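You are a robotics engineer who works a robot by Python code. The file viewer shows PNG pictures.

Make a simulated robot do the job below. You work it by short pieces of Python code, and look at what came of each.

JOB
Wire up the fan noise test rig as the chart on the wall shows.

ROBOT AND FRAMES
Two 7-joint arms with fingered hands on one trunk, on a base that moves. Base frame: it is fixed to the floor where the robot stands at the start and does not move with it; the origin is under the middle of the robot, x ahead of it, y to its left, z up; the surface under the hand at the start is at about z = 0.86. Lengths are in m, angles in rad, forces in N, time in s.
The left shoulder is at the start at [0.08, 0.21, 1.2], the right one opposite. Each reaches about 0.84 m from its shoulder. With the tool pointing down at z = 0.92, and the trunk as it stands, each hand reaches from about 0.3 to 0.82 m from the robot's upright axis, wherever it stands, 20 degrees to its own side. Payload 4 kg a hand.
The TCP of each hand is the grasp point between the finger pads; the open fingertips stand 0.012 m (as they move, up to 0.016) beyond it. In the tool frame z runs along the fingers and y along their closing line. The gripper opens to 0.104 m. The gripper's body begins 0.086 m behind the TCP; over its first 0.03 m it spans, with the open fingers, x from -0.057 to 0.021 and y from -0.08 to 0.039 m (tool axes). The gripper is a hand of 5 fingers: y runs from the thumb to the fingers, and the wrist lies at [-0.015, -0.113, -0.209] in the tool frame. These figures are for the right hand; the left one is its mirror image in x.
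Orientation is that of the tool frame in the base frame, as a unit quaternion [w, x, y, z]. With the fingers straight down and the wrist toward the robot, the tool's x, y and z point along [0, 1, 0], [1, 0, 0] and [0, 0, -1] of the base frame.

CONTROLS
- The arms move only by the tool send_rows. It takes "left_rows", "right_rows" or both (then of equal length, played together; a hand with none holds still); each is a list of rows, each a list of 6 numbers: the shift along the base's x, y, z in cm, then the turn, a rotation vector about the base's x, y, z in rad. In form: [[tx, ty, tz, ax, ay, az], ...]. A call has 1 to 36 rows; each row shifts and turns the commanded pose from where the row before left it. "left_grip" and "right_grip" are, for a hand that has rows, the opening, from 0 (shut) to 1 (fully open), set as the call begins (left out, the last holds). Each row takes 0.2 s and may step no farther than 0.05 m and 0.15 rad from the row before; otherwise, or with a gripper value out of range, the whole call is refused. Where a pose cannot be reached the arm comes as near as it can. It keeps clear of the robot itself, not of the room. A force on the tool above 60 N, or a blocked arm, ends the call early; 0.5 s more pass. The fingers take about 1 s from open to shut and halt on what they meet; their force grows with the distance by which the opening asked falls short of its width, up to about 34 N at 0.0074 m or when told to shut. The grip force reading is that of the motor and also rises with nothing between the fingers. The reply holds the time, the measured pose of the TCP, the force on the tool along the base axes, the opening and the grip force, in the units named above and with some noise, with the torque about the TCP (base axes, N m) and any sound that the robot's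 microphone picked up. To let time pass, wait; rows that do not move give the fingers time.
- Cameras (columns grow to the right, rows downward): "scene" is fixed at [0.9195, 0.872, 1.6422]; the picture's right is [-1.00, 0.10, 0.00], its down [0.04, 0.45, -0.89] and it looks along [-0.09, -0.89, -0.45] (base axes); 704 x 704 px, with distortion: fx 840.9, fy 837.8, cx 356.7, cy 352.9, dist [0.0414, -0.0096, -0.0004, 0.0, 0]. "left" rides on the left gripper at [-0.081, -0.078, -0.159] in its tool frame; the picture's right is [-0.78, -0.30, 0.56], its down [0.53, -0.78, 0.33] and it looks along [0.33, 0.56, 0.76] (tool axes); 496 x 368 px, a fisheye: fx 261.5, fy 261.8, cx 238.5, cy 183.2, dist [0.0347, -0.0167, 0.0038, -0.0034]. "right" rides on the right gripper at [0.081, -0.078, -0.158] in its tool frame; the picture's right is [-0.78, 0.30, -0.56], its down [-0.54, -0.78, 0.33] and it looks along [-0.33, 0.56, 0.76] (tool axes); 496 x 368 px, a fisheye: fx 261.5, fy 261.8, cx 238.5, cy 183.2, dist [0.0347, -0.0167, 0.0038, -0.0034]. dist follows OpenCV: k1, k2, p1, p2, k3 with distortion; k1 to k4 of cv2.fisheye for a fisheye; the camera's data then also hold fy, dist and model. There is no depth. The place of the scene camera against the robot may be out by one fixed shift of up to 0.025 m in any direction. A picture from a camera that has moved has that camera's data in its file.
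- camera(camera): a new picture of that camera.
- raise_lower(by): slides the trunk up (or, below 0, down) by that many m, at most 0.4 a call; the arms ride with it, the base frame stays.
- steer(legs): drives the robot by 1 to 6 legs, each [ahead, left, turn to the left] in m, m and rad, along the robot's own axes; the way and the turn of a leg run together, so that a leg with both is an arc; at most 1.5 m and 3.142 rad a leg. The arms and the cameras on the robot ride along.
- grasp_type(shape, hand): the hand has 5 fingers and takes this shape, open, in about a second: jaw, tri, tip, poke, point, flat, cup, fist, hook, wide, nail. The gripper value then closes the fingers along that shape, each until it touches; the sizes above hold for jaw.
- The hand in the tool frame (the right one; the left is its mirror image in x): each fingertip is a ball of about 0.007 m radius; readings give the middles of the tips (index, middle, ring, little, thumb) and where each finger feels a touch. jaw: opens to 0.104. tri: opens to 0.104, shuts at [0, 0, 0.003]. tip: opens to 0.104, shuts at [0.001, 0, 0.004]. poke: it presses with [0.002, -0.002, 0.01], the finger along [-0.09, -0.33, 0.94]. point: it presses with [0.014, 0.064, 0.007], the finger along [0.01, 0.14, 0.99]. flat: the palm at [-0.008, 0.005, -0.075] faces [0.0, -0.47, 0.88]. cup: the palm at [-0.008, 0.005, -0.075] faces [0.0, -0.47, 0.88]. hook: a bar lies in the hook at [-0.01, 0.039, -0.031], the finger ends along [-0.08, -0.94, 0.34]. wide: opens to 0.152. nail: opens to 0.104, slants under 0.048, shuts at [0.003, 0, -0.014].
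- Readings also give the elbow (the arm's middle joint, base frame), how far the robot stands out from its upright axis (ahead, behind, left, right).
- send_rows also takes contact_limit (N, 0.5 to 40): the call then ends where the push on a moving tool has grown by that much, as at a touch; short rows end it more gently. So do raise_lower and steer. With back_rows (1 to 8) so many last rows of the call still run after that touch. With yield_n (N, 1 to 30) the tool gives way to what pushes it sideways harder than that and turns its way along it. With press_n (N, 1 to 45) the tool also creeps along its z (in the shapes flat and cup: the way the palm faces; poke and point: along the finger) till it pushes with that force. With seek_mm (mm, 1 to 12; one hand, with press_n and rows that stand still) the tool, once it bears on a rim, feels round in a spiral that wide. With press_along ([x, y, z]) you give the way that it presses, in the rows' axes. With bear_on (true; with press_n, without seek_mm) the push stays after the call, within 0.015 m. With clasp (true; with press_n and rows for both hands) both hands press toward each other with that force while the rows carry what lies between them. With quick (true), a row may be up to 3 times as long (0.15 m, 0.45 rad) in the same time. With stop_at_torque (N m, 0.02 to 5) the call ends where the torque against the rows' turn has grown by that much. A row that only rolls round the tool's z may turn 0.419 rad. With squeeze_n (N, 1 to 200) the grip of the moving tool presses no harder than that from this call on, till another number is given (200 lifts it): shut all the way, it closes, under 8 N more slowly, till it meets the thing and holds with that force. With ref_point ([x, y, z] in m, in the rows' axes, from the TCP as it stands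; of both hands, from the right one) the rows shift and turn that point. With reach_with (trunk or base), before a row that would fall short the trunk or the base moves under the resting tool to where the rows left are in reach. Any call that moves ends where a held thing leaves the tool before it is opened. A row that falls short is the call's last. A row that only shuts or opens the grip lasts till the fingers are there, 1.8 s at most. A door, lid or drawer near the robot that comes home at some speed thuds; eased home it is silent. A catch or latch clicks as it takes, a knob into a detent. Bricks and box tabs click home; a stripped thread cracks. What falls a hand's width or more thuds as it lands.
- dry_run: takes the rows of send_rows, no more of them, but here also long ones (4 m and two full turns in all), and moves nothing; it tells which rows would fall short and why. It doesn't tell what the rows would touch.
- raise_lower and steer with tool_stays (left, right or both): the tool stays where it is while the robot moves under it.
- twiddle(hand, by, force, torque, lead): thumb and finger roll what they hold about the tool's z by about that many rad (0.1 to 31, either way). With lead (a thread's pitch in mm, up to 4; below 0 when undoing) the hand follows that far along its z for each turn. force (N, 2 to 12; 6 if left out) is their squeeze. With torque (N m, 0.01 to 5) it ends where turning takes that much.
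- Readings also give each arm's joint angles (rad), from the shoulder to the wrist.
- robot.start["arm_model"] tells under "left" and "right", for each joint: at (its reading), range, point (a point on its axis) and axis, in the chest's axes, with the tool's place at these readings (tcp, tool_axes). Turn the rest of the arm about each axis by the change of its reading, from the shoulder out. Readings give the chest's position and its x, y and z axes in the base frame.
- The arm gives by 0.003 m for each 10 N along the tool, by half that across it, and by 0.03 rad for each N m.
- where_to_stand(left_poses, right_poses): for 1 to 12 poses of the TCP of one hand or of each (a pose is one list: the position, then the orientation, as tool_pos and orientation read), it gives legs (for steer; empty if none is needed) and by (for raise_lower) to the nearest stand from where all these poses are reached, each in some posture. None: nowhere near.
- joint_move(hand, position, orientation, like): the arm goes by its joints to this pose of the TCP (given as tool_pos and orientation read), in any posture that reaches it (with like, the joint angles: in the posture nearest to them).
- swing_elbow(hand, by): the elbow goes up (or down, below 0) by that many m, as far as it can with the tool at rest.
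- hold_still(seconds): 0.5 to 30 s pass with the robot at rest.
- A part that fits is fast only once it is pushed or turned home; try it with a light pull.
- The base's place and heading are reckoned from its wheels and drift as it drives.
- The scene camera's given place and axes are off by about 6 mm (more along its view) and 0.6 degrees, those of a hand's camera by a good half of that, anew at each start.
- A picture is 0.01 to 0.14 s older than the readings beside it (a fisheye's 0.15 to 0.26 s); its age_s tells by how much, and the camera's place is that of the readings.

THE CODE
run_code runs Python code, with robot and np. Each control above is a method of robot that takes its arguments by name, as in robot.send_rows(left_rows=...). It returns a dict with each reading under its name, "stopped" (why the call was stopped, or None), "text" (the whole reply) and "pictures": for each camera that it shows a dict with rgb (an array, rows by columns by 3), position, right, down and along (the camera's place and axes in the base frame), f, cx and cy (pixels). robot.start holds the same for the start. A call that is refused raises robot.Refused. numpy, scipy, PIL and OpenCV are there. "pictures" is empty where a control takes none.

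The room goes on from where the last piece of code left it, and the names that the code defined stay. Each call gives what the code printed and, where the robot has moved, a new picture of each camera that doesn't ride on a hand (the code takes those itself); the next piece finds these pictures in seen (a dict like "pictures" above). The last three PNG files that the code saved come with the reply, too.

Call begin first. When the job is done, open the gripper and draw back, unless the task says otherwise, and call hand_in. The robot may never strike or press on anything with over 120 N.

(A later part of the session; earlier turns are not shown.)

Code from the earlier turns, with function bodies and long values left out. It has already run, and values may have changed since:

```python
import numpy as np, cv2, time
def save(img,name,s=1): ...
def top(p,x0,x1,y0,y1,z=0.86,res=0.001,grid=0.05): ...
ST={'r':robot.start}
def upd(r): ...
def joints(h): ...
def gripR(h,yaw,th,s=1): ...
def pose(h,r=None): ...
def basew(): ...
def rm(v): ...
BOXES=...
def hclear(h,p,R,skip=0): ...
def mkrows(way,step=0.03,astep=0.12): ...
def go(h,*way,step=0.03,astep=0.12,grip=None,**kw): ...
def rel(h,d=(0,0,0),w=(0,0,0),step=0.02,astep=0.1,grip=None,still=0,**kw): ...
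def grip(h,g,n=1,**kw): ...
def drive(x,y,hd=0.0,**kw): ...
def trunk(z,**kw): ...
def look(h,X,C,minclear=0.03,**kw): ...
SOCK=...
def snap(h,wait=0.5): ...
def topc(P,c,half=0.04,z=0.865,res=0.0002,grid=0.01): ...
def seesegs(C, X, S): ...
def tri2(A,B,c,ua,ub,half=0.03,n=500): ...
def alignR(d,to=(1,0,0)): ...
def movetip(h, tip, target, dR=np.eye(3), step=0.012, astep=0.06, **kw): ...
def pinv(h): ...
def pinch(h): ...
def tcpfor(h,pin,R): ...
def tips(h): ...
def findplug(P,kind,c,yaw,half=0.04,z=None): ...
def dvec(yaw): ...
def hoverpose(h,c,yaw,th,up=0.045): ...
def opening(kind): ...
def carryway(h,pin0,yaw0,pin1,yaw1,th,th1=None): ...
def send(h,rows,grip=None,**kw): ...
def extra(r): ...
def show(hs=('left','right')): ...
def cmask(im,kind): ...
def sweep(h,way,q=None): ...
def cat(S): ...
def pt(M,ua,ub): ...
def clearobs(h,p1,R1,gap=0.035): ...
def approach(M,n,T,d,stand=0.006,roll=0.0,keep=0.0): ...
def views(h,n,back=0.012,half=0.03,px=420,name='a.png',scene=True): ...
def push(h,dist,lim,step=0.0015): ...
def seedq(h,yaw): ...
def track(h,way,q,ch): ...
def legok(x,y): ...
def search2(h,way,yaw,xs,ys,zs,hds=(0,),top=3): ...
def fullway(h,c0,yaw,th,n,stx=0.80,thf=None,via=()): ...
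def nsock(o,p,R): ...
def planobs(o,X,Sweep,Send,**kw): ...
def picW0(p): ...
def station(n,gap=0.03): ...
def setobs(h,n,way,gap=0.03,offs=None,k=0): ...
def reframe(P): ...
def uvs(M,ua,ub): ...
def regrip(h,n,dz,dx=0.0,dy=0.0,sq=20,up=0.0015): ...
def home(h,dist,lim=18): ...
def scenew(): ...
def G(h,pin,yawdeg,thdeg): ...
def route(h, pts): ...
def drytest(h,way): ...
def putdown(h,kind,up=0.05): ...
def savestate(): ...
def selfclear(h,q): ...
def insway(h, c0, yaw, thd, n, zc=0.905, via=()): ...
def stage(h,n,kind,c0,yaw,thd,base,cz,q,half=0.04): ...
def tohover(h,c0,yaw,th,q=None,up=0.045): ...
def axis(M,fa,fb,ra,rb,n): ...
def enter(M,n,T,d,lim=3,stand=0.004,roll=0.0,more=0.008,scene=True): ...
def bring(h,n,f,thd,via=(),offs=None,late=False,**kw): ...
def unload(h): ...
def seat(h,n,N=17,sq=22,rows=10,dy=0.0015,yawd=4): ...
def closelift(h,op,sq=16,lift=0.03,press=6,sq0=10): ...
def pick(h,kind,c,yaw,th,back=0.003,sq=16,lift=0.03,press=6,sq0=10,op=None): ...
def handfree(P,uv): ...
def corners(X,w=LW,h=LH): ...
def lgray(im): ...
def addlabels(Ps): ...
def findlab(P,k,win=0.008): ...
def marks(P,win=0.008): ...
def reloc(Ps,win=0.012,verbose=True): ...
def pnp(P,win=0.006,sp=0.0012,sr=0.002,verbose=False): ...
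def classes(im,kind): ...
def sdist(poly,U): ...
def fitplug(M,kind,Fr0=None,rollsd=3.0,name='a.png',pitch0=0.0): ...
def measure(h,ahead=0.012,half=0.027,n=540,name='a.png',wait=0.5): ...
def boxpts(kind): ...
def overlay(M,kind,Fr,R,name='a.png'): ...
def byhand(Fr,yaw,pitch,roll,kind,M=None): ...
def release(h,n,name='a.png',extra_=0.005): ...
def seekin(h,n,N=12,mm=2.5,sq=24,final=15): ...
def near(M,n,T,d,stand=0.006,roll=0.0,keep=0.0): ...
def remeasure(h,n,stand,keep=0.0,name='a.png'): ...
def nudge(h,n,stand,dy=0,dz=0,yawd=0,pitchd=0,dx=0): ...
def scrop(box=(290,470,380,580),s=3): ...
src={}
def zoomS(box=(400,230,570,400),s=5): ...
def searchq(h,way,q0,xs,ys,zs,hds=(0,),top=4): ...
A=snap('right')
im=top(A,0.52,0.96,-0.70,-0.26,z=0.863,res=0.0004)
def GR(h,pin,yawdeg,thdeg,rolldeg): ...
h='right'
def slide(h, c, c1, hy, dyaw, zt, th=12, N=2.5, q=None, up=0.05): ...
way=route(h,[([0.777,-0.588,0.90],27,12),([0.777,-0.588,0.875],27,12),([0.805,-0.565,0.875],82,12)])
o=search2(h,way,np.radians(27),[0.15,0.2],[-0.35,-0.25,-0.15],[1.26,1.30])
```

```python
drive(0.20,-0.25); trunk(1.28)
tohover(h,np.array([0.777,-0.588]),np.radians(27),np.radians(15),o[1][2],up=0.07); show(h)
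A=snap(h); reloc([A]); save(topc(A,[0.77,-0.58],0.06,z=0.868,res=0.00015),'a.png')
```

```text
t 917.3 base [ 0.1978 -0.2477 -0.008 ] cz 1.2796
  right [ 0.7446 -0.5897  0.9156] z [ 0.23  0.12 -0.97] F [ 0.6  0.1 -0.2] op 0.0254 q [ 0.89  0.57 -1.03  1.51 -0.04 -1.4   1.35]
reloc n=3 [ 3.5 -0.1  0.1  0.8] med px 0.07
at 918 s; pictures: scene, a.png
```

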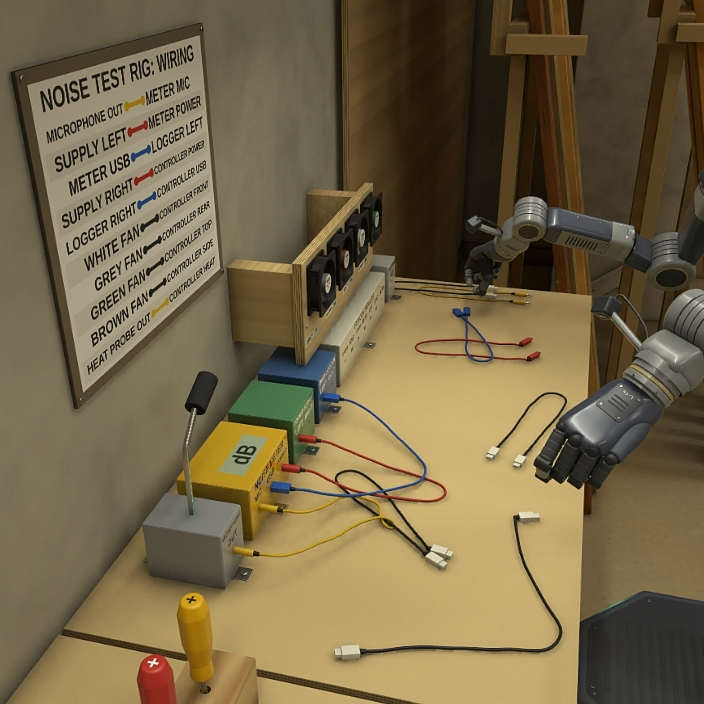

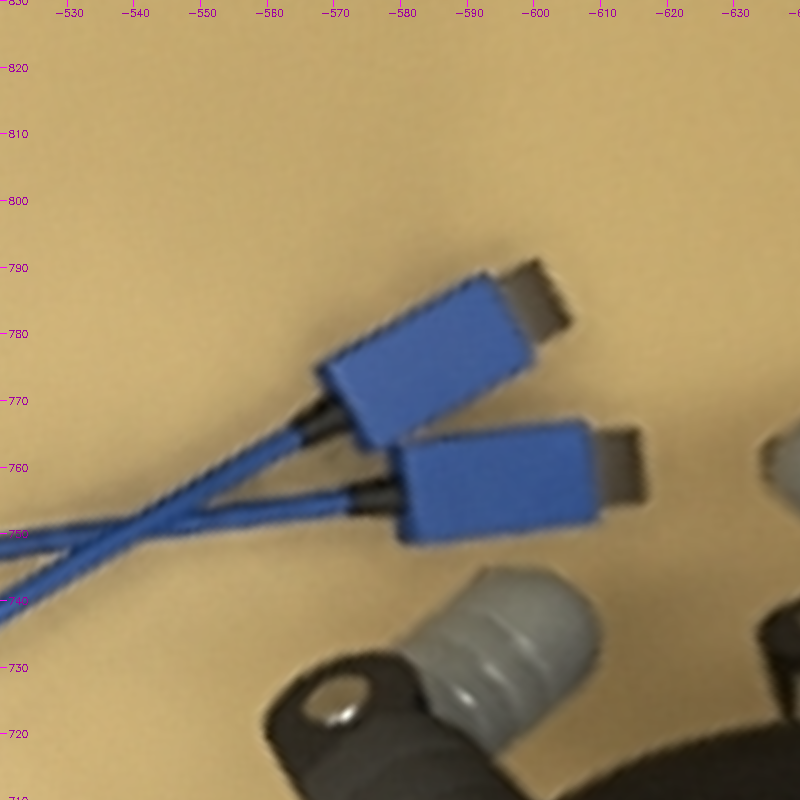

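```python
slide(h,[0.7755,-0.585],[0.812,-0.545],29,58,0.868)
go(h,hoverpose(h,np.array([0.812,-0.545]),0.0,np.radians(30),0.06),step=0.03,grip=opening('usb')); show(h)
A=snap(h); f,im=findplug(A,'usb',np.array([0.812,-0.545]),0.0); save(np.hstack([topc(A,[0.78,-0.55],0.10,z=0.866,res=0.00025)]),'a.png'); save(im,'b.png')
```

```text
[stopped in row 5 (right hand): contact]
   touch None op 0.0002 gf 5.2 F [ 0.  -0.7  0.3] pinch [ 0.7772 -0.5861  0.8773] 
   touch None op 0.0002 gf 4.8 F [ 0.2  0.6 -0.3] pinch [ 0.8123 -0.5433  0.8678] 
t 931.2 base [ 0.2012 -0.2478 -0.0073] cz 1.2791
  right [ 0.7865 -0.5325  0.9061] z [ 0.51  0.   -0.86] F [ 0.4 -0.3  0.7] op 0.0257 q [ 0.49  0.55 -0.88  1.34 -0.36 -1.49  2.09]
at 932 s; pictures: scene, a.png, b.png
```

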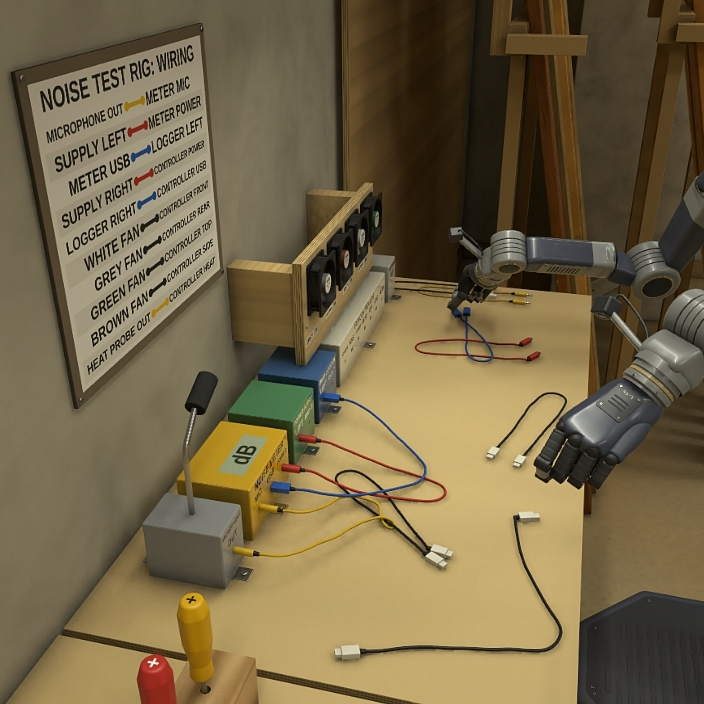

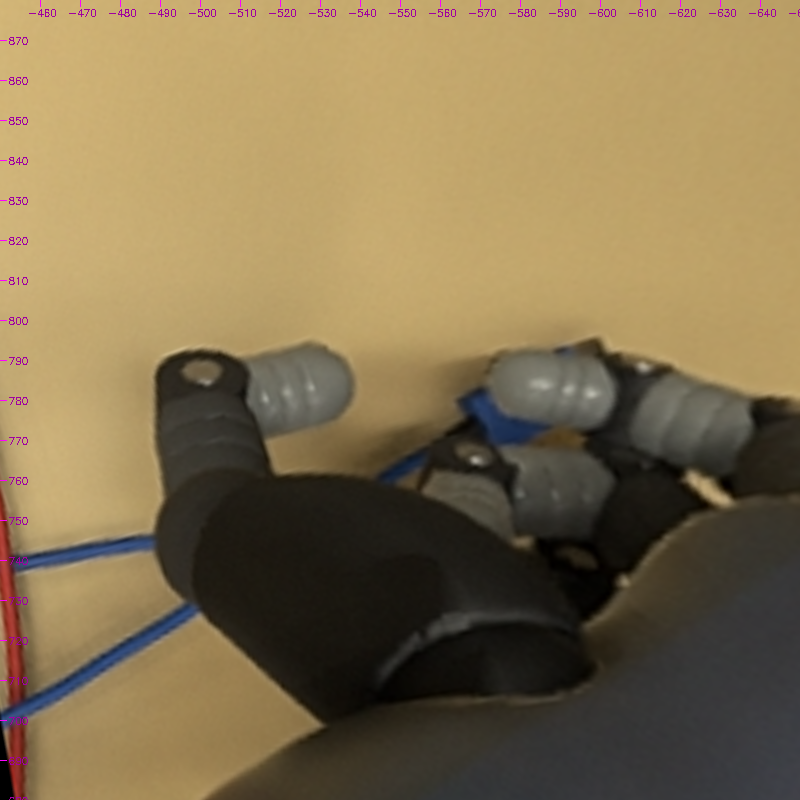

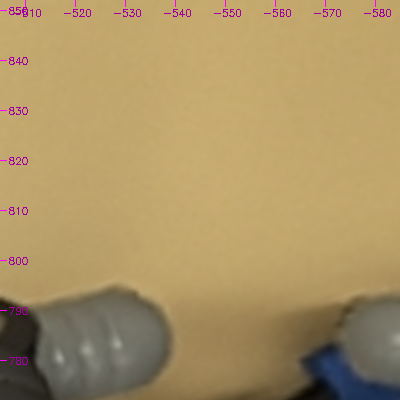

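```python
go(h,hoverpose(h,np.array([0.765,-0.60]),np.radians(27),np.radians(15),0.07),step=0.03)
A=snap(h); save(topc(A,[0.77,-0.58],0.06,z=0.868,res=0.00015),'a.png'); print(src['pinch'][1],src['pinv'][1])
```

```text
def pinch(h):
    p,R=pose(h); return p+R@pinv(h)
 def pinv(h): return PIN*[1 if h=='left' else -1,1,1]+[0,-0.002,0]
at 934 s; pictures: scene, a.png
```

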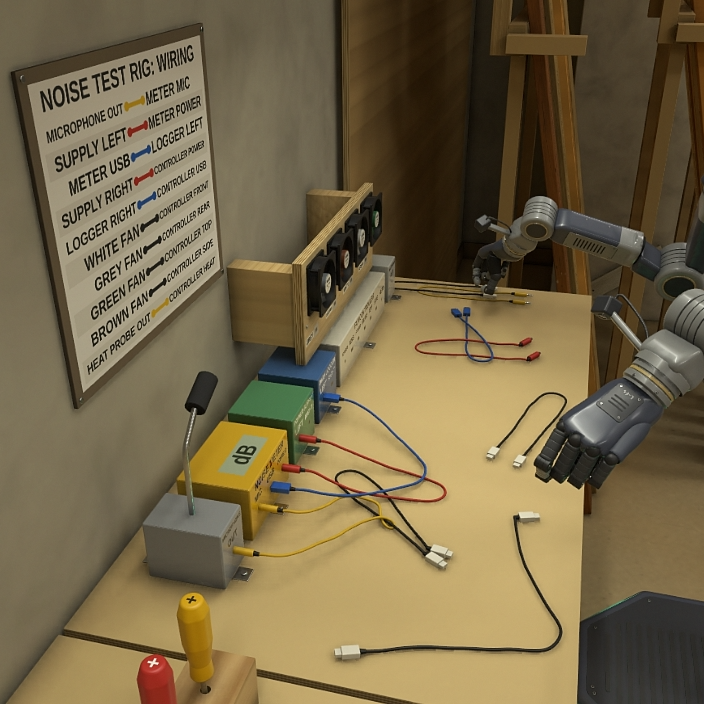

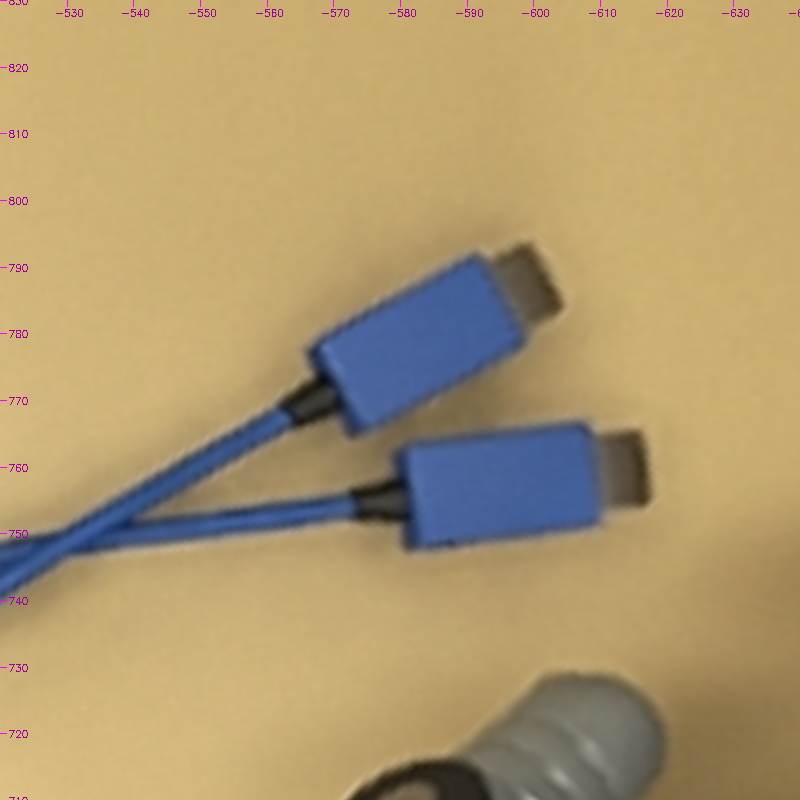

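```python
PK=np.array([0.0026,0.0003,0.0034])
def PG(h,X,hy,th=10):
    R=gripR(h,np.radians(hy),np.radians(th)); return np.array(X,float)-R@(PK*[1 if h=='right' else -1,1,1]),R
def shape(h,s): r=upd(robot.grasp_type(shape=s,hand=h)); return r
rel(h,[0,0,0.03]); shape(h,'poke'); print(ST['r']['right_opening'], ST['r'].get('right_tips'))
print([k for k in ST['r'] if k.startswith('right')])
go(h,PG(h,[0.7735,-0.6025,0.90],20),step=0.02); A=snap(h); save(topc(A,[0.77,-0.58],0.06,z=0.868,res=0.00015),'a.png'); print(ST['r']['text'][:1500])
```

```text
0.0 None
['right_tool_pos', 'right_orientation', 'right_contact_force', 'right_moment', 'right_opening', 'right_grip_force', 'right_shape', 'right_fingertips', 'right_joint angles', 'right_elbow']
time_s: 937.6
left_tool_pos: [0.6118, 0.107, 1.0672]
left_orientation: [0.162, 0.442, 0.882, 0.01]
left_contact_force: [-0.4, 0.3, 1.0]
left_mean force: [-0.1, 0.06, 0.52]
left_moment: [0.0, 0.02, 0.0]
left_opening: 0.0234
left_grip_force: 0.0
left_shape: nail
left_fingertips: [[-0.0029, 0.018, -0.0139], [0.0071, -0.0037, -0.0465], [0.0251, -0.007, -0.0565], [0.0359, -0.0079, -0.062], [-0.0033, -0.0192, -0.0149]]
left_joint angles: [1.51, 0.456, -0.51, 2.073, 0.4, -1.6, 0.311]
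left_elbow: [0.2969, -0.013, 1.0017]
right_tool_pos: [0.5457, -0.8097, 0.9032]
right_orientation: [0.0, 0.996, 0.016, 0.089]
right_contact_force: [0.0, -0.3, 0.1]
right_mean force: [0.06, -0.15, -0.29]
right_moment: [0.01, 0.05, 0.05]
right_opening: 0.0
right_grip_force: 0.1
right_shape: poke
right_fingertips: [[0.0027, 0.0005, 0.0027], [-0.0089, -0.0039, -0.0464], [-0.0247, -0.007, -0.0547], [-0.0365, -0.0086, -0.0612], [0.0051, -0.003, -0.0407]]
right_joint angles: [0.682, 0.646, -0.874, 1.304, -0.11, -1.452, 1.424]
right_elbow: [0.2018, -0.6738, 1.0334]
trunk travel left (down, up): [-0.654, 0.186]
robot x, y, heading: [0.1173, -0.2938, -0.326]
stands out: [0.592, 0.272, 0.594, 0.403]
chest position: [0.1117, -0.2807, 1.2811]
chest axes: [[0.9471, -0.3209, 0.007], [0.321, 0.947, -0.0094], [-0.0036, 0.0111, 0.9999]]
at 938 s; pictures: scene, a.png
```

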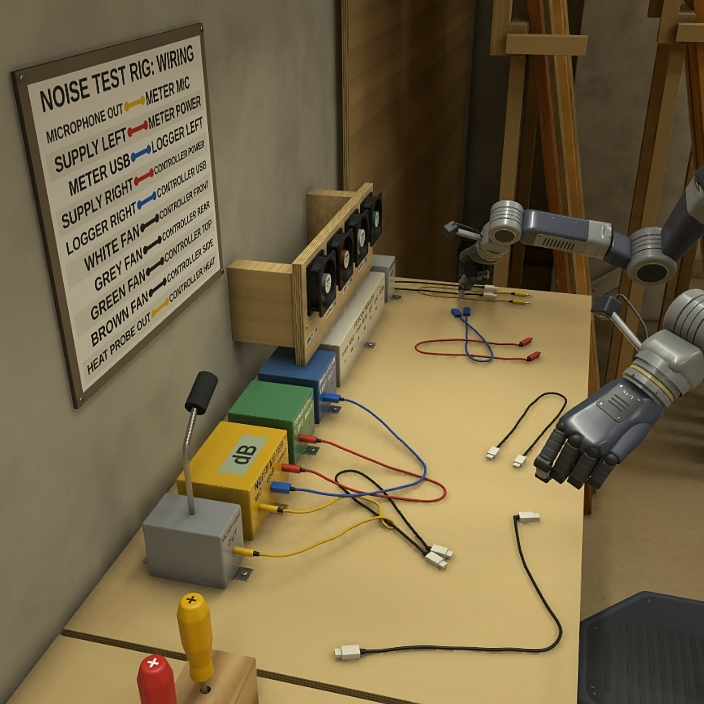

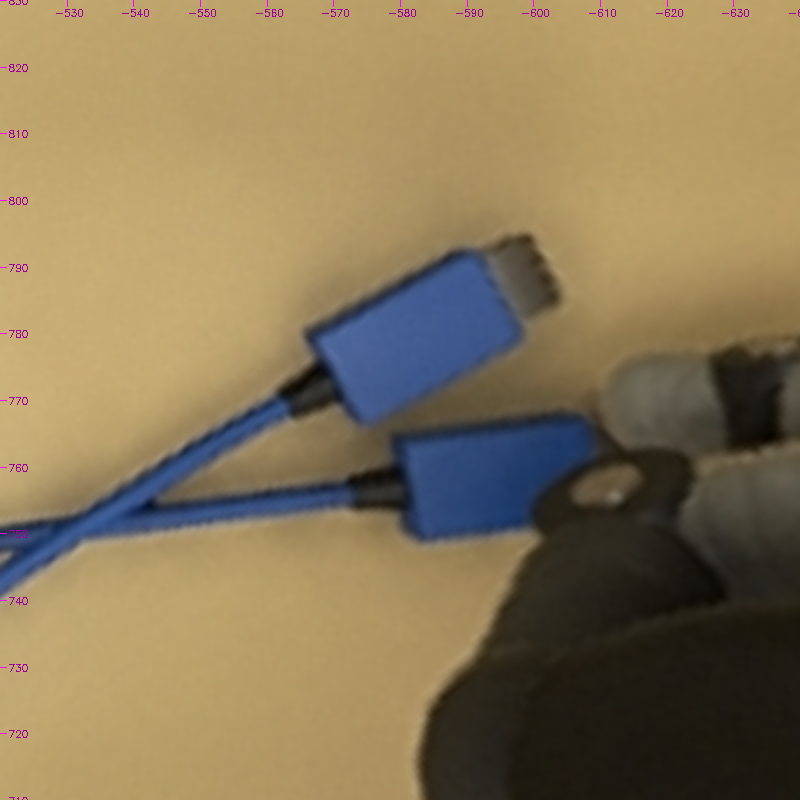

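```python
PK=np.array([0.0027,0.0005,0.0027])
go(h,PG(h,[0.7755,-0.605,0.882],20),step=0.01); r=go(h,PG(h,[0.7755,-0.605,0.869],20),step=0.003,contact_limit=3); print(pose(h)[0])
r=go(h,PG(h,[0.781,-0.590,0.869],20),PG(h,[0.805,-0.570,0.869],20),step=0.005,contact_limit=4)
rel(h,[-0.004,-0.004,0.012],step=0.008); go(h,PG(h,[0.765,-0.61,0.92],20),step=0.02)
A=snap(h); save(topc(A,[0.79,-0.56],0.07,z=0.868,res=0.000175),'a.png')
```

```text
[ 0.7738 -0.6071  0.8718]
at 945 s; pictures: scene, a.png
```

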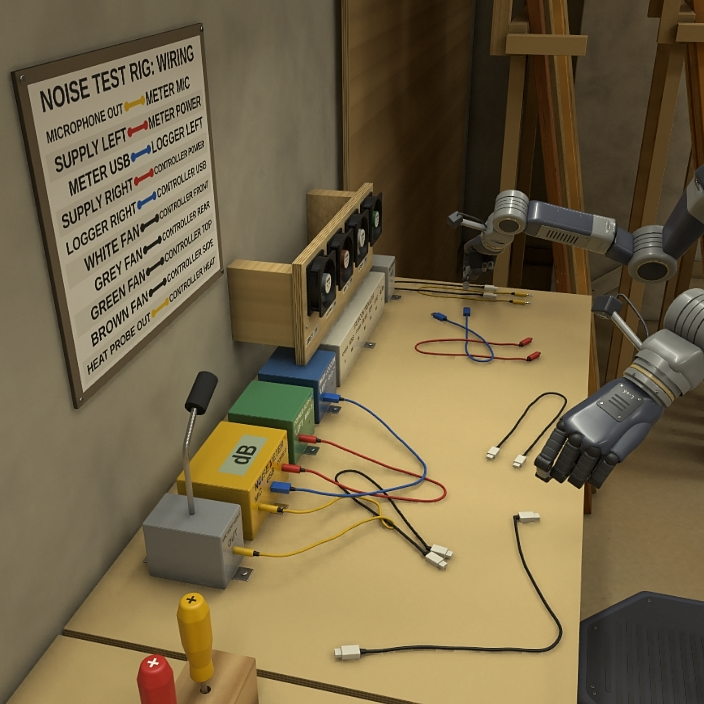

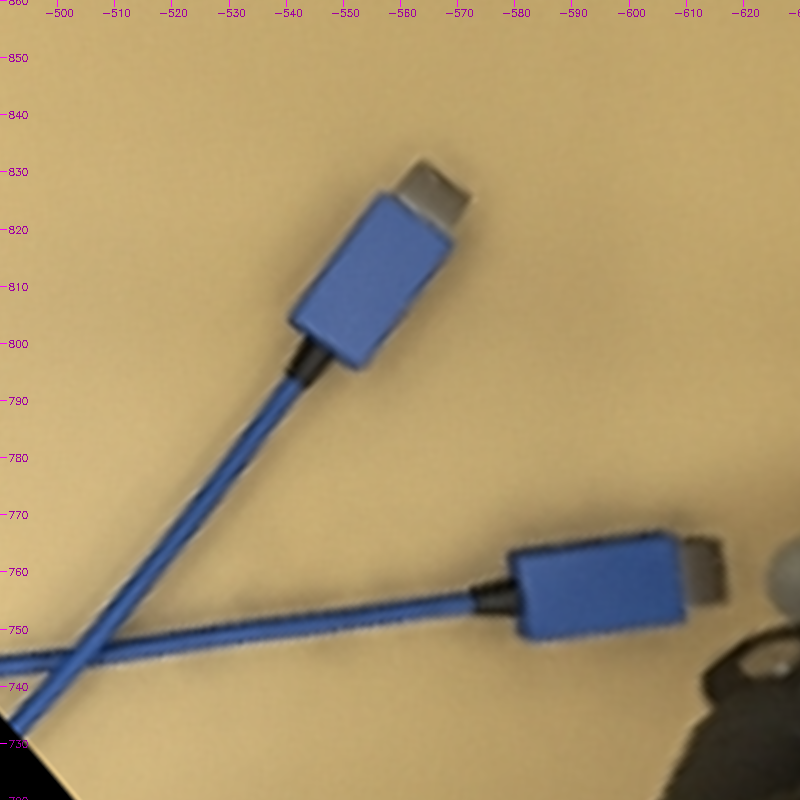

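```python
rel(h,[0,0,0.03]); shape(h,'nail'); grip(h,opening('usb'))
c0=np.array([0.811,-0.555]); yw=np.radians(-36)
pts=[([c0[0],c0[1],0.867],-36,31),([c0[0],c0[1],0.90],-36,31),([0.78,-0.47,1.02],-15,40),([0.76,-0.38,1.15],0,52),([0.76,-0.36,1.30],0,66)]
wB=route(h,pts)
o=search2(h,wB,yw,[0.12,0.17,0.22],[-0.45,-0.35,-0.25,-0.15],[1.24,1.30],hds=(0,-0.2,-0.4))
```

```text
plan right 0.26 (0.17, -0.15, 1.24, 0.0) [ 0.16  0.99 -0.4   0.42 -0.48 -1.47  2.51] [-0.32  1.06 -0.01  1.7  -0.93 -1.69  1.64] m 0.26 q2 0.70 c 0.093
  plan right 0.26 (0.22, -0.15, 1.3, 0.0) [ 0.21  0.76 -0.39  0.62 -0.55 -1.45  2.55] [-0.31  0.8  -0.07  1.95 -0.95 -1.73  1.68] m 0.26 q2 0.44 c 0.115
  plan right 0.24 (0.22, -0.15, 1.24, -0.2) [-0.04  0.95 -0.42  0.5  -0.47 -1.51  2.51] [-0.57  1.06  0.01  1.71 -0.98 -1.7   1.63] m 0.24 q2 0.69 c 0.089
at 949 s; pictures: scene
```

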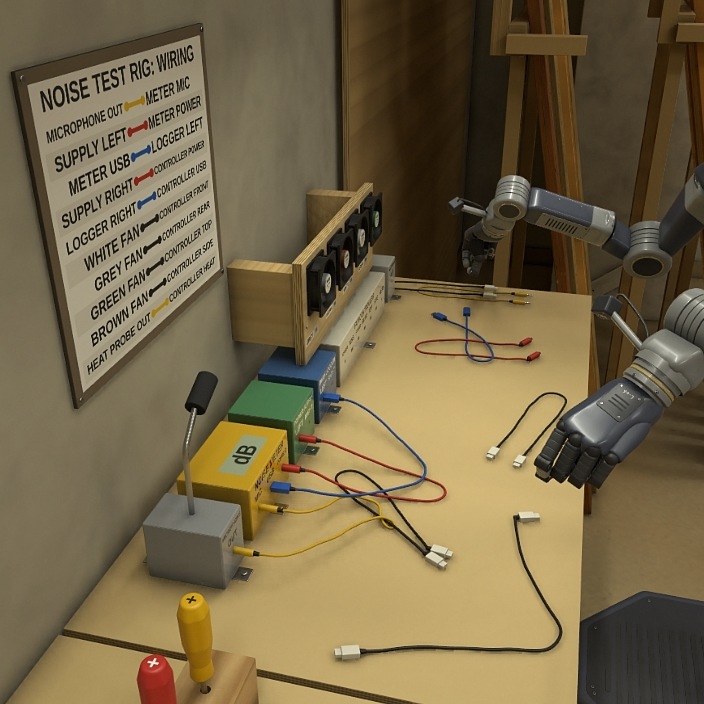

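```python
n='c_usb'
drive(0.23,-0.17); trunk(1.29)
hp,hR=hoverpose(h,c0,yw,np.radians(31)); 
if drytest(h,[(hp+[0,0,0.03],hR),(hp,hR)]):
    go(h,(hp+[0,0,0.03],hR),(hp,hR),step=0.03); show(h)
    A=snap(h); reloc([A]); f,im=findplug(A,'usb',c0,yw); save(im,'a.png')
    ok=pick(h,'usb',f[0],f[1],np.radians(31),sq=20); print(ok)
    A=snap(h); save(topc(A,pinch(h),0.035,z=pinch(h)[2],res=0.00014),'b.png')
```

```text
t 954.9 base [ 0.2329 -0.1696 -0.0113] cz 1.2907
  right [ 0.7964 -0.5282  0.891 ] z [ 0.42 -0.3  -0.85] F [-0.1 -0.4  0.3] op 0.0264 q [ 0.29  0.72 -0.66  0.92 -0.37 -1.71  2.56]
reloc n=3 [0.9 0.5 0.2 0.5] med px 0.07
   plug usb [ 0.8117 -0.5564] yaw -36.5 len 29.0 wid 17.0
   [stopped in row 6 (right hand): contact]
   touch [(2.2, 8.7, -10.8), None, None, None, (2.1, -10.6, -13.6)] op 0.0124 gf 10.0 F [-0.6  0.1  5.1] pinch [ 0.8108 -0.5549  0.8686] 
   touch [(2.2, 6.8, -10.9), None, None, None, (0.6, -9.0, -12.7)] op 0.0094 gf 8.9 F [ 0.7 -0.2 -0.3] pinch [ 0.8093 -0.5546  0.8952] 
True
at 964 s; pictures: scene, a.png, b.png
```

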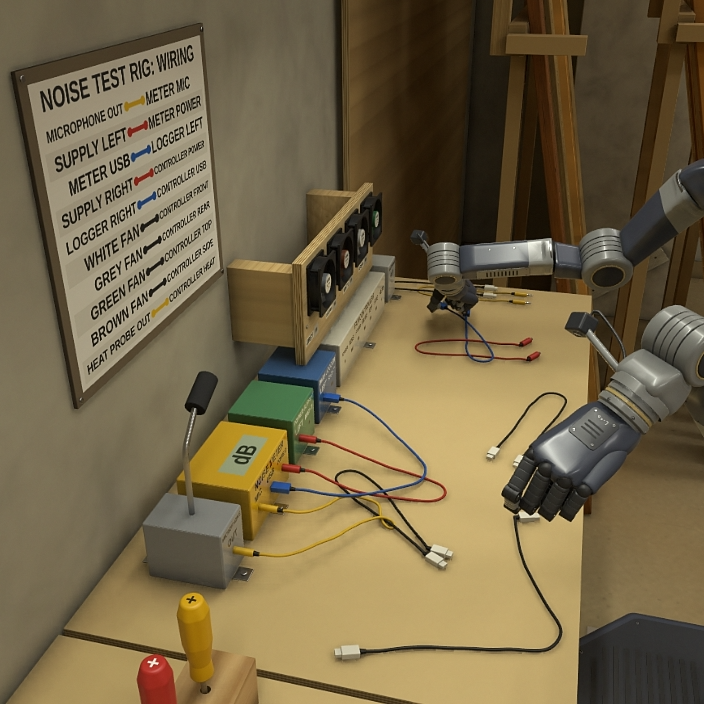

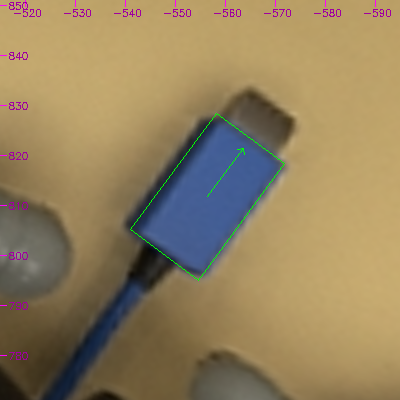

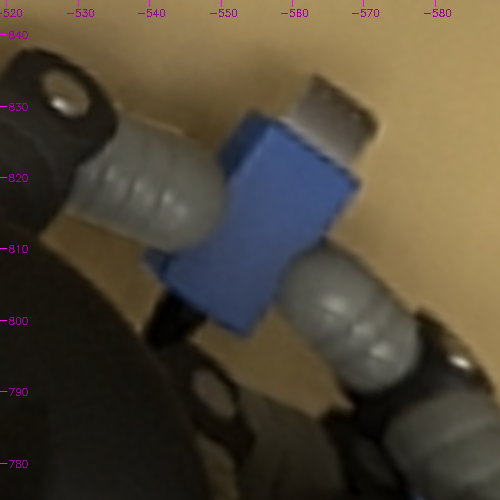

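```python
if drytest(h,wB[2:]):
    go(h,wB[2],wB[3],step=0.02); tips(h); z1=zoomS((390,230,570,400),4)
    go(h,wB[4],step=0.02,contact_limit=2.5); tips(h); z2=zoomS((390,230,570,400),4); save(np.hstack([z1,z2]),'a.png'); show(h)
```

```text
touch [(2.5, 7.4, -10.6), None, None, None, (1.8, -9.6, -11.9)] op 0.0094 gf 9.3 F [ 0.5 -0.3  0.1] pinch [ 0.7583 -0.3798  1.1484] 
   touch [(1.8, 7.2, -10.6), None, None, None, (2.9, -9.2, -12.4)] op 0.0094 gf 8.9 F [-0.9 -0.8 -0.8] pinch [ 0.7612 -0.3609  1.3021] 
t 975.5 base [ 0.2339 -0.1691 -0.0108] cz 1.2914
  right [ 0.7732 -0.3629  1.2934] z [ 0.91  0.   -0.41] F [-0.9 -0.8 -0.8] op 0.0094 q [-0.18  0.85 -0.27  1.93 -0.87 -1.86  1.76]
at 976 s; pictures: scene, a.png
```

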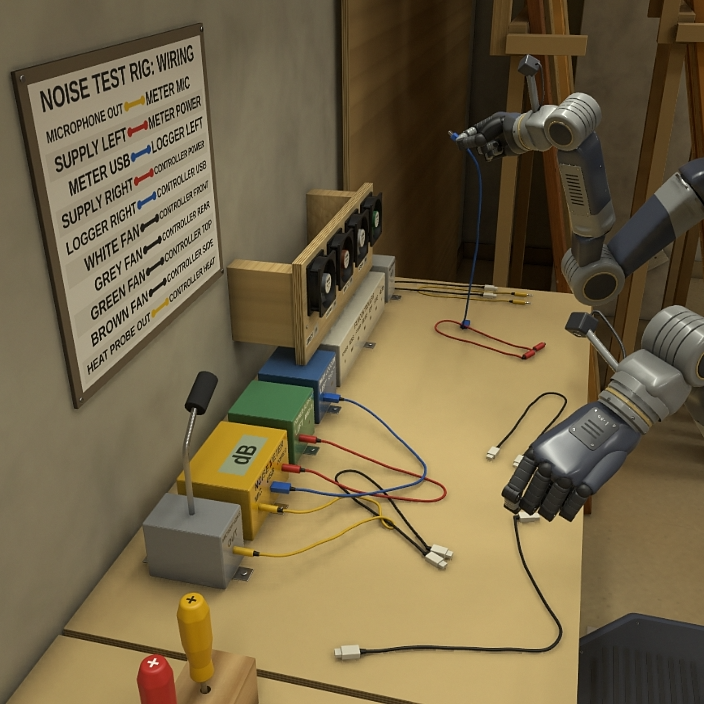

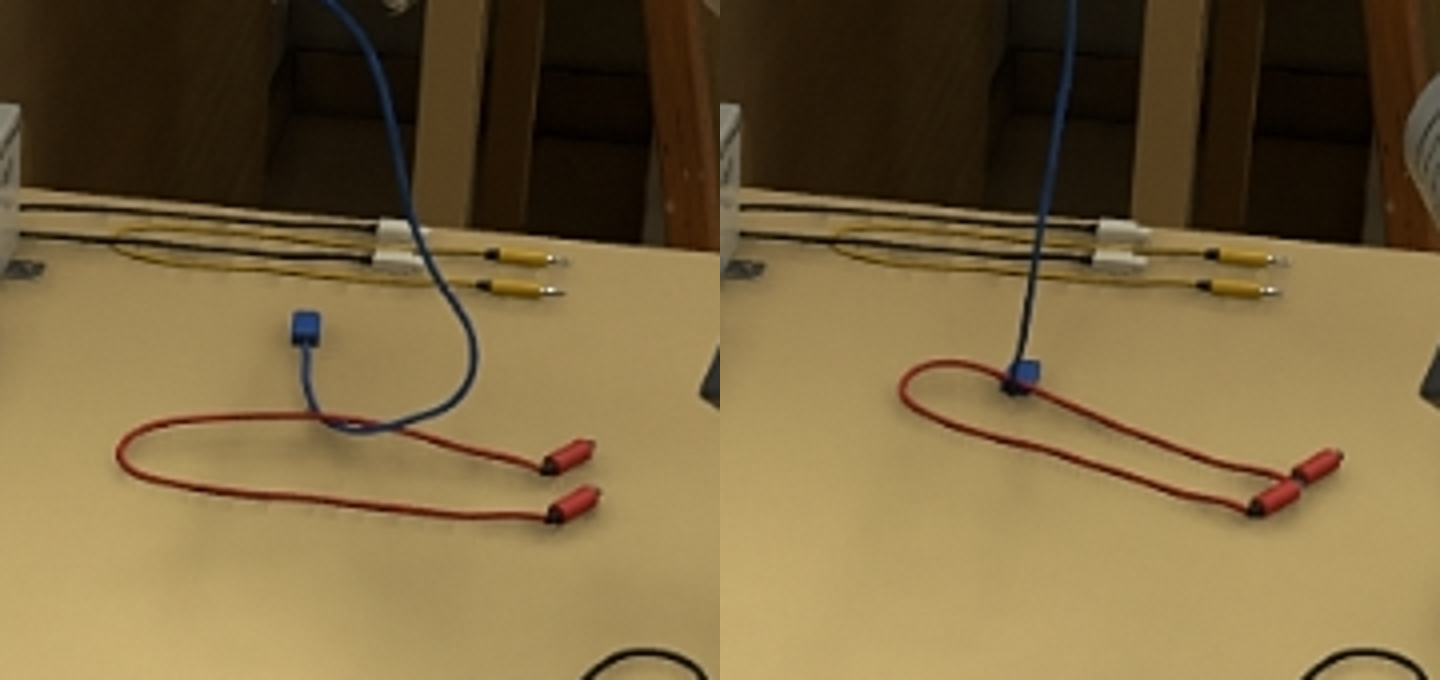

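```python
zs=[]
for z in (1.32,1.345):
    r=trunk(z,contact_limit=2.5); tips(h); zs.append(zoomS((410,260,570,390),5))
save(np.hstack(zs),'a.png')
```

```text
touch [(1.6, 7.8, -10.0), None, None, None, (1.6, -8.7, -11.6)] op 0.0094 gf 9.0 F [ 0.6  0.3 -0.2] pinch [ 0.7578 -0.3603  1.3284] 
   touch [(1.3, 6.9, -10.6), None, None, None, (1.6, -9.2, -10.3)] op 0.0094 gf 9.6 F [ 0.  -0.4  0.1] pinch [ 0.7594 -0.3605  1.3567]
at 982 s; pictures: scene, a.png
```

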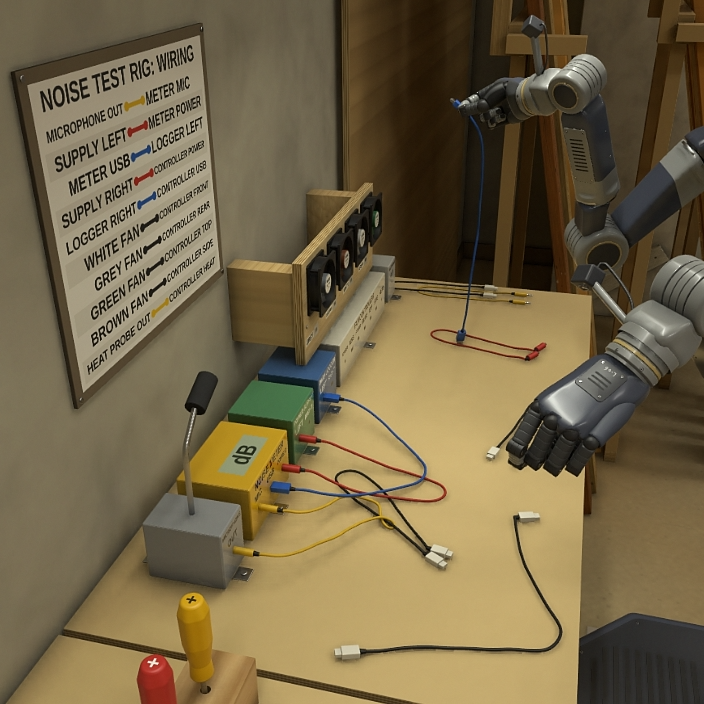

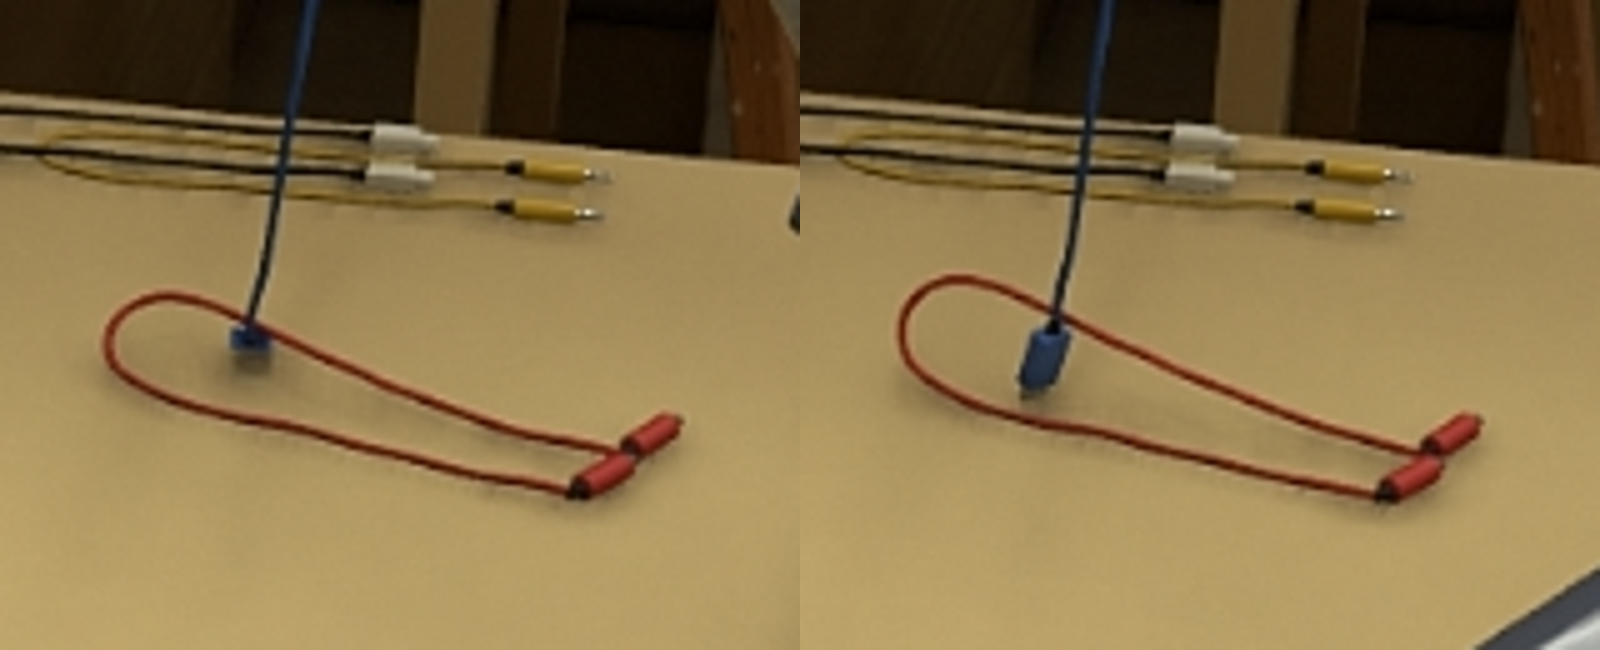

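```python
zs=[]
rel(h,[0,0.03,0.025],step=0.012,still=2); zs.append(zoomS((410,260,570,390),5))
rel(h,[0,0.04,0.01],step=0.02,still=2); zs.append(zoomS((410,260,570,390),5)); tips(h); show(h)
save(np.hstack(zs),'a.png')
```

```text
touch [(1.5, 6.7, -10.5), None, None, None, (1.8, -8.9, -12.1)] op 0.0092 gf 8.9 F [-0.2  0.2 -0.4] pinch [ 0.761 -0.29   1.392] 
t 986.6 base [ 0.2339 -0.1691 -0.0108] cz 1.3483
  right [ 0.773  -0.2919  1.3833] z [ 0.91  0.   -0.41] F [-0.2  0.2 -0.4] op 0.0092 q [-0.58  0.99 -0.03  1.76 -1.16 -1.8   1.7 ]
at 987 s; pictures: scene, a.png
```

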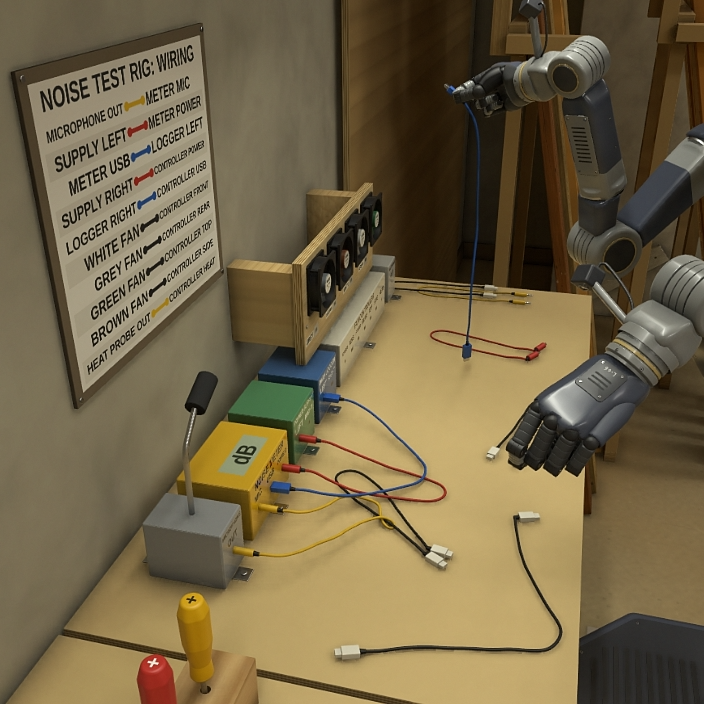

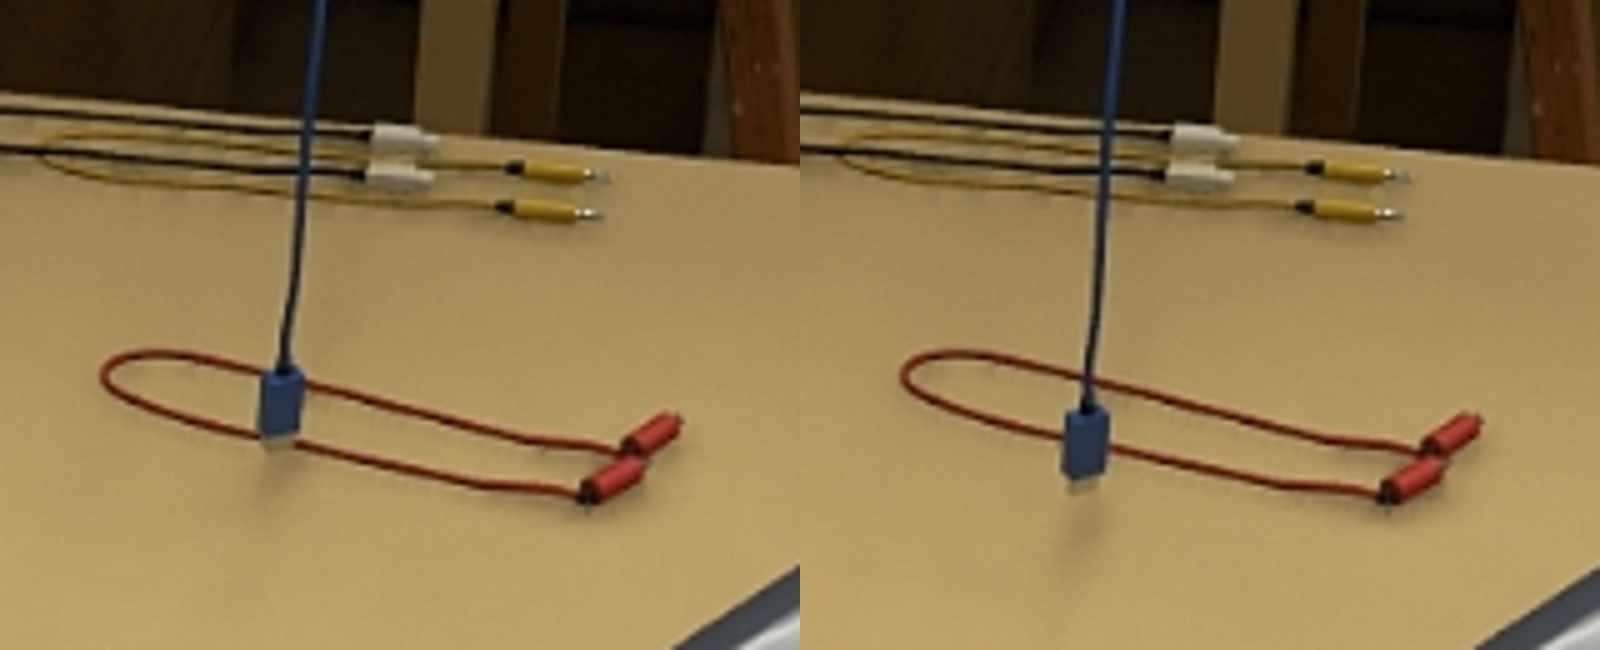

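```python
st=station('c_usb')
pts=[([0.725,-0.05,1.39],0,66),([0.725,-0.09,1.345],0,63),([0.725,-0.17,1.27],0,58),([0.725,-0.27,1.16],0,50),([0.75,-0.32,1.07],0,42),([0.80,-0.31,0.97],0,33),(st-[0.04,0,0],0,31),(st,0,31)]
wI=route(h,pts); e=G(h,SOCK[n]-[0.008,0,0],0,28)
o=searchq(h,wI[:5],joints(h),[0.1,0.15,0.2],[0.0,0.1,0.2],[1.28,1.34])
o2=search2(h,wI[4:]+[e],0.0,[0.24,0.28,0.31],[-0.1,0.0,0.1],[1.26,1.30])
print(hclear(h,*e,skip=2), hclear(h,*G(h,SOCK[n]-[0.016,0,-0.003],0,31),skip=2), BOXES)
```

```text
plan right 0.45 (0.1, 0.2, 1.28, 0.0) [-0.37  1.27  0.25  1.52 -1.01 -1.51  1.49] [ 0.05  0.94  0.74  1.16 -0.69 -0.96  1.08] m 0.49 q2 0.93 c 0.171
  plan right 0.45 (0.1, 0.2, 1.34, 0.0) [-0.36  1.07  0.23  1.62 -0.96 -1.47  1.57] [ 0.11  0.82  0.64  1.08 -0.64 -0.85  1.2 ] m 0.54 q2 0.76 c 0.155
  plan right 0.43 (0.1, 0.1, 1.28, 0.0) [-0.55  1.29  0.16  1.39 -1.16 -1.58  1.68] [-0.22  0.86  0.77  1.33 -0.84 -1.05  1.25] m 0.43 q2 0.86 c 0.148
  plan right 0.42 (0.1, 0.1, 1.34, 0.0) [-0.54  1.11  0.16  1.48 -1.13 -1.55  1.76] [-0.17  0.73  0.69  1.26 -0.79 -0.96  1.39] m 0.46 q2 0.70 c 0.138
  plan right 0.28 (0.24, 0.1, 1.26, 0.0) [ 0.79  0.48 -0.56  1.92 -0.27 -1.55  1.53] [ 0.32  0.88 -0.51  0.71 -0.33 -1.16  1.91] m 0.46 q2 0.47 c 0.073
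  plan right 0.25 (0.24, 0.0, 1.26, 0.0) [ 0.48  0.44 -0.57  1.98 -0.5  -1.73  1.7 ] [ 0.09  0.85 -0.4   0.74 -0.45 -1.29  2.03] m 0.28 q2 0.42 c 0.073
  plan right 0.23 (0.24, 0.1, 1.3, 0.0) [ 0.84  0.37 -0.61  1.88 -0.31 -1.41  1.57] [ 0.3   0.88 -0.54  0.57 -0.34 -1.05  2.  ] m 0.54 q2 0.39 c 0.073
-0.010500742983220991 0.0060489142948280325 [((0.49, -0.775, 0.0), (1.12, 1.6, 0.86)), ((0.94, -0.68, 0.86), (1.12, 0.352, 0.95)), ((0.975, -0.6, 0.95), (1.12, -0.11, 1.155)), ((0.948, -0.585, 1.03), (1.0, -0.125, 1.135)), ((0.975, 0.21, 0.95), (1.02, 0.32, 1.13)), ((0.98, -0.66, 0.95), (1.02, -0.63, 1.12)), ((0.84, 0.5, 0.86), (1.1, 0.9, 1.06)), ((1.11, -2, 0), (1.3, 2, 2.5))]
at 987 s; pictures: none, as the robot has not moved
```

```python
b=basew(); go(h,G(h,[b[0]+0.60,b[1]-0.17,1.42],0,66),step=0.02)
drive(0.11,0.14); go(h,G(h,[0.725,-0.05,1.41],0,66),step=0.02); upd(robot.raise_lower(by=float(1.29-ST['r']['chest position'][2]),tool_stays='right')); show(h)
if drytest(h,wI[:5]):
    go(h,wI[0],step=0.01); go(h,wI[1],step=0.01); z1=zoomS((400,300,600,500),4)
    go(h,*wI[2:5],step=0.02); z2=zoomS((400,300,600,500),4); save(np.hstack([z1,z2]),'a.png'); tips(h); show(h)
```

```text
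SHORT right 0.0068 0.005
t 998.2 base [ 0.1032  0.1324 -0.0028] cz 1.2895
  right [ 0.7332 -0.048   1.4059] z [ 0.91 -0.   -0.41] F [0.2 0.6 0.4] op 0.0094 q [-0.47  1.3   0.1   1.46 -1.08 -1.64  1.6 ]
   touch [(1.9, 7.2, -10.4), None, None, None, (2.3, -8.8, -11.4)] op 0.0094 gf 8.9 F [ 0.4  0.9 -0.8] pinch [ 0.7524 -0.3187  1.0706] 
t 1007.5 base [ 0.1032  0.1324 -0.0028] cz 1.2904
  right [ 0.7599 -0.3208  1.0578] z [ 0.67 -0.01 -0.74] F [ 0.4  0.9 -0.8] op 0.0094 q [ 0.02  0.75  0.44  1.32 -0.64 -1.1   1.34]
at 1008 s; pictures: scene, a.png
```

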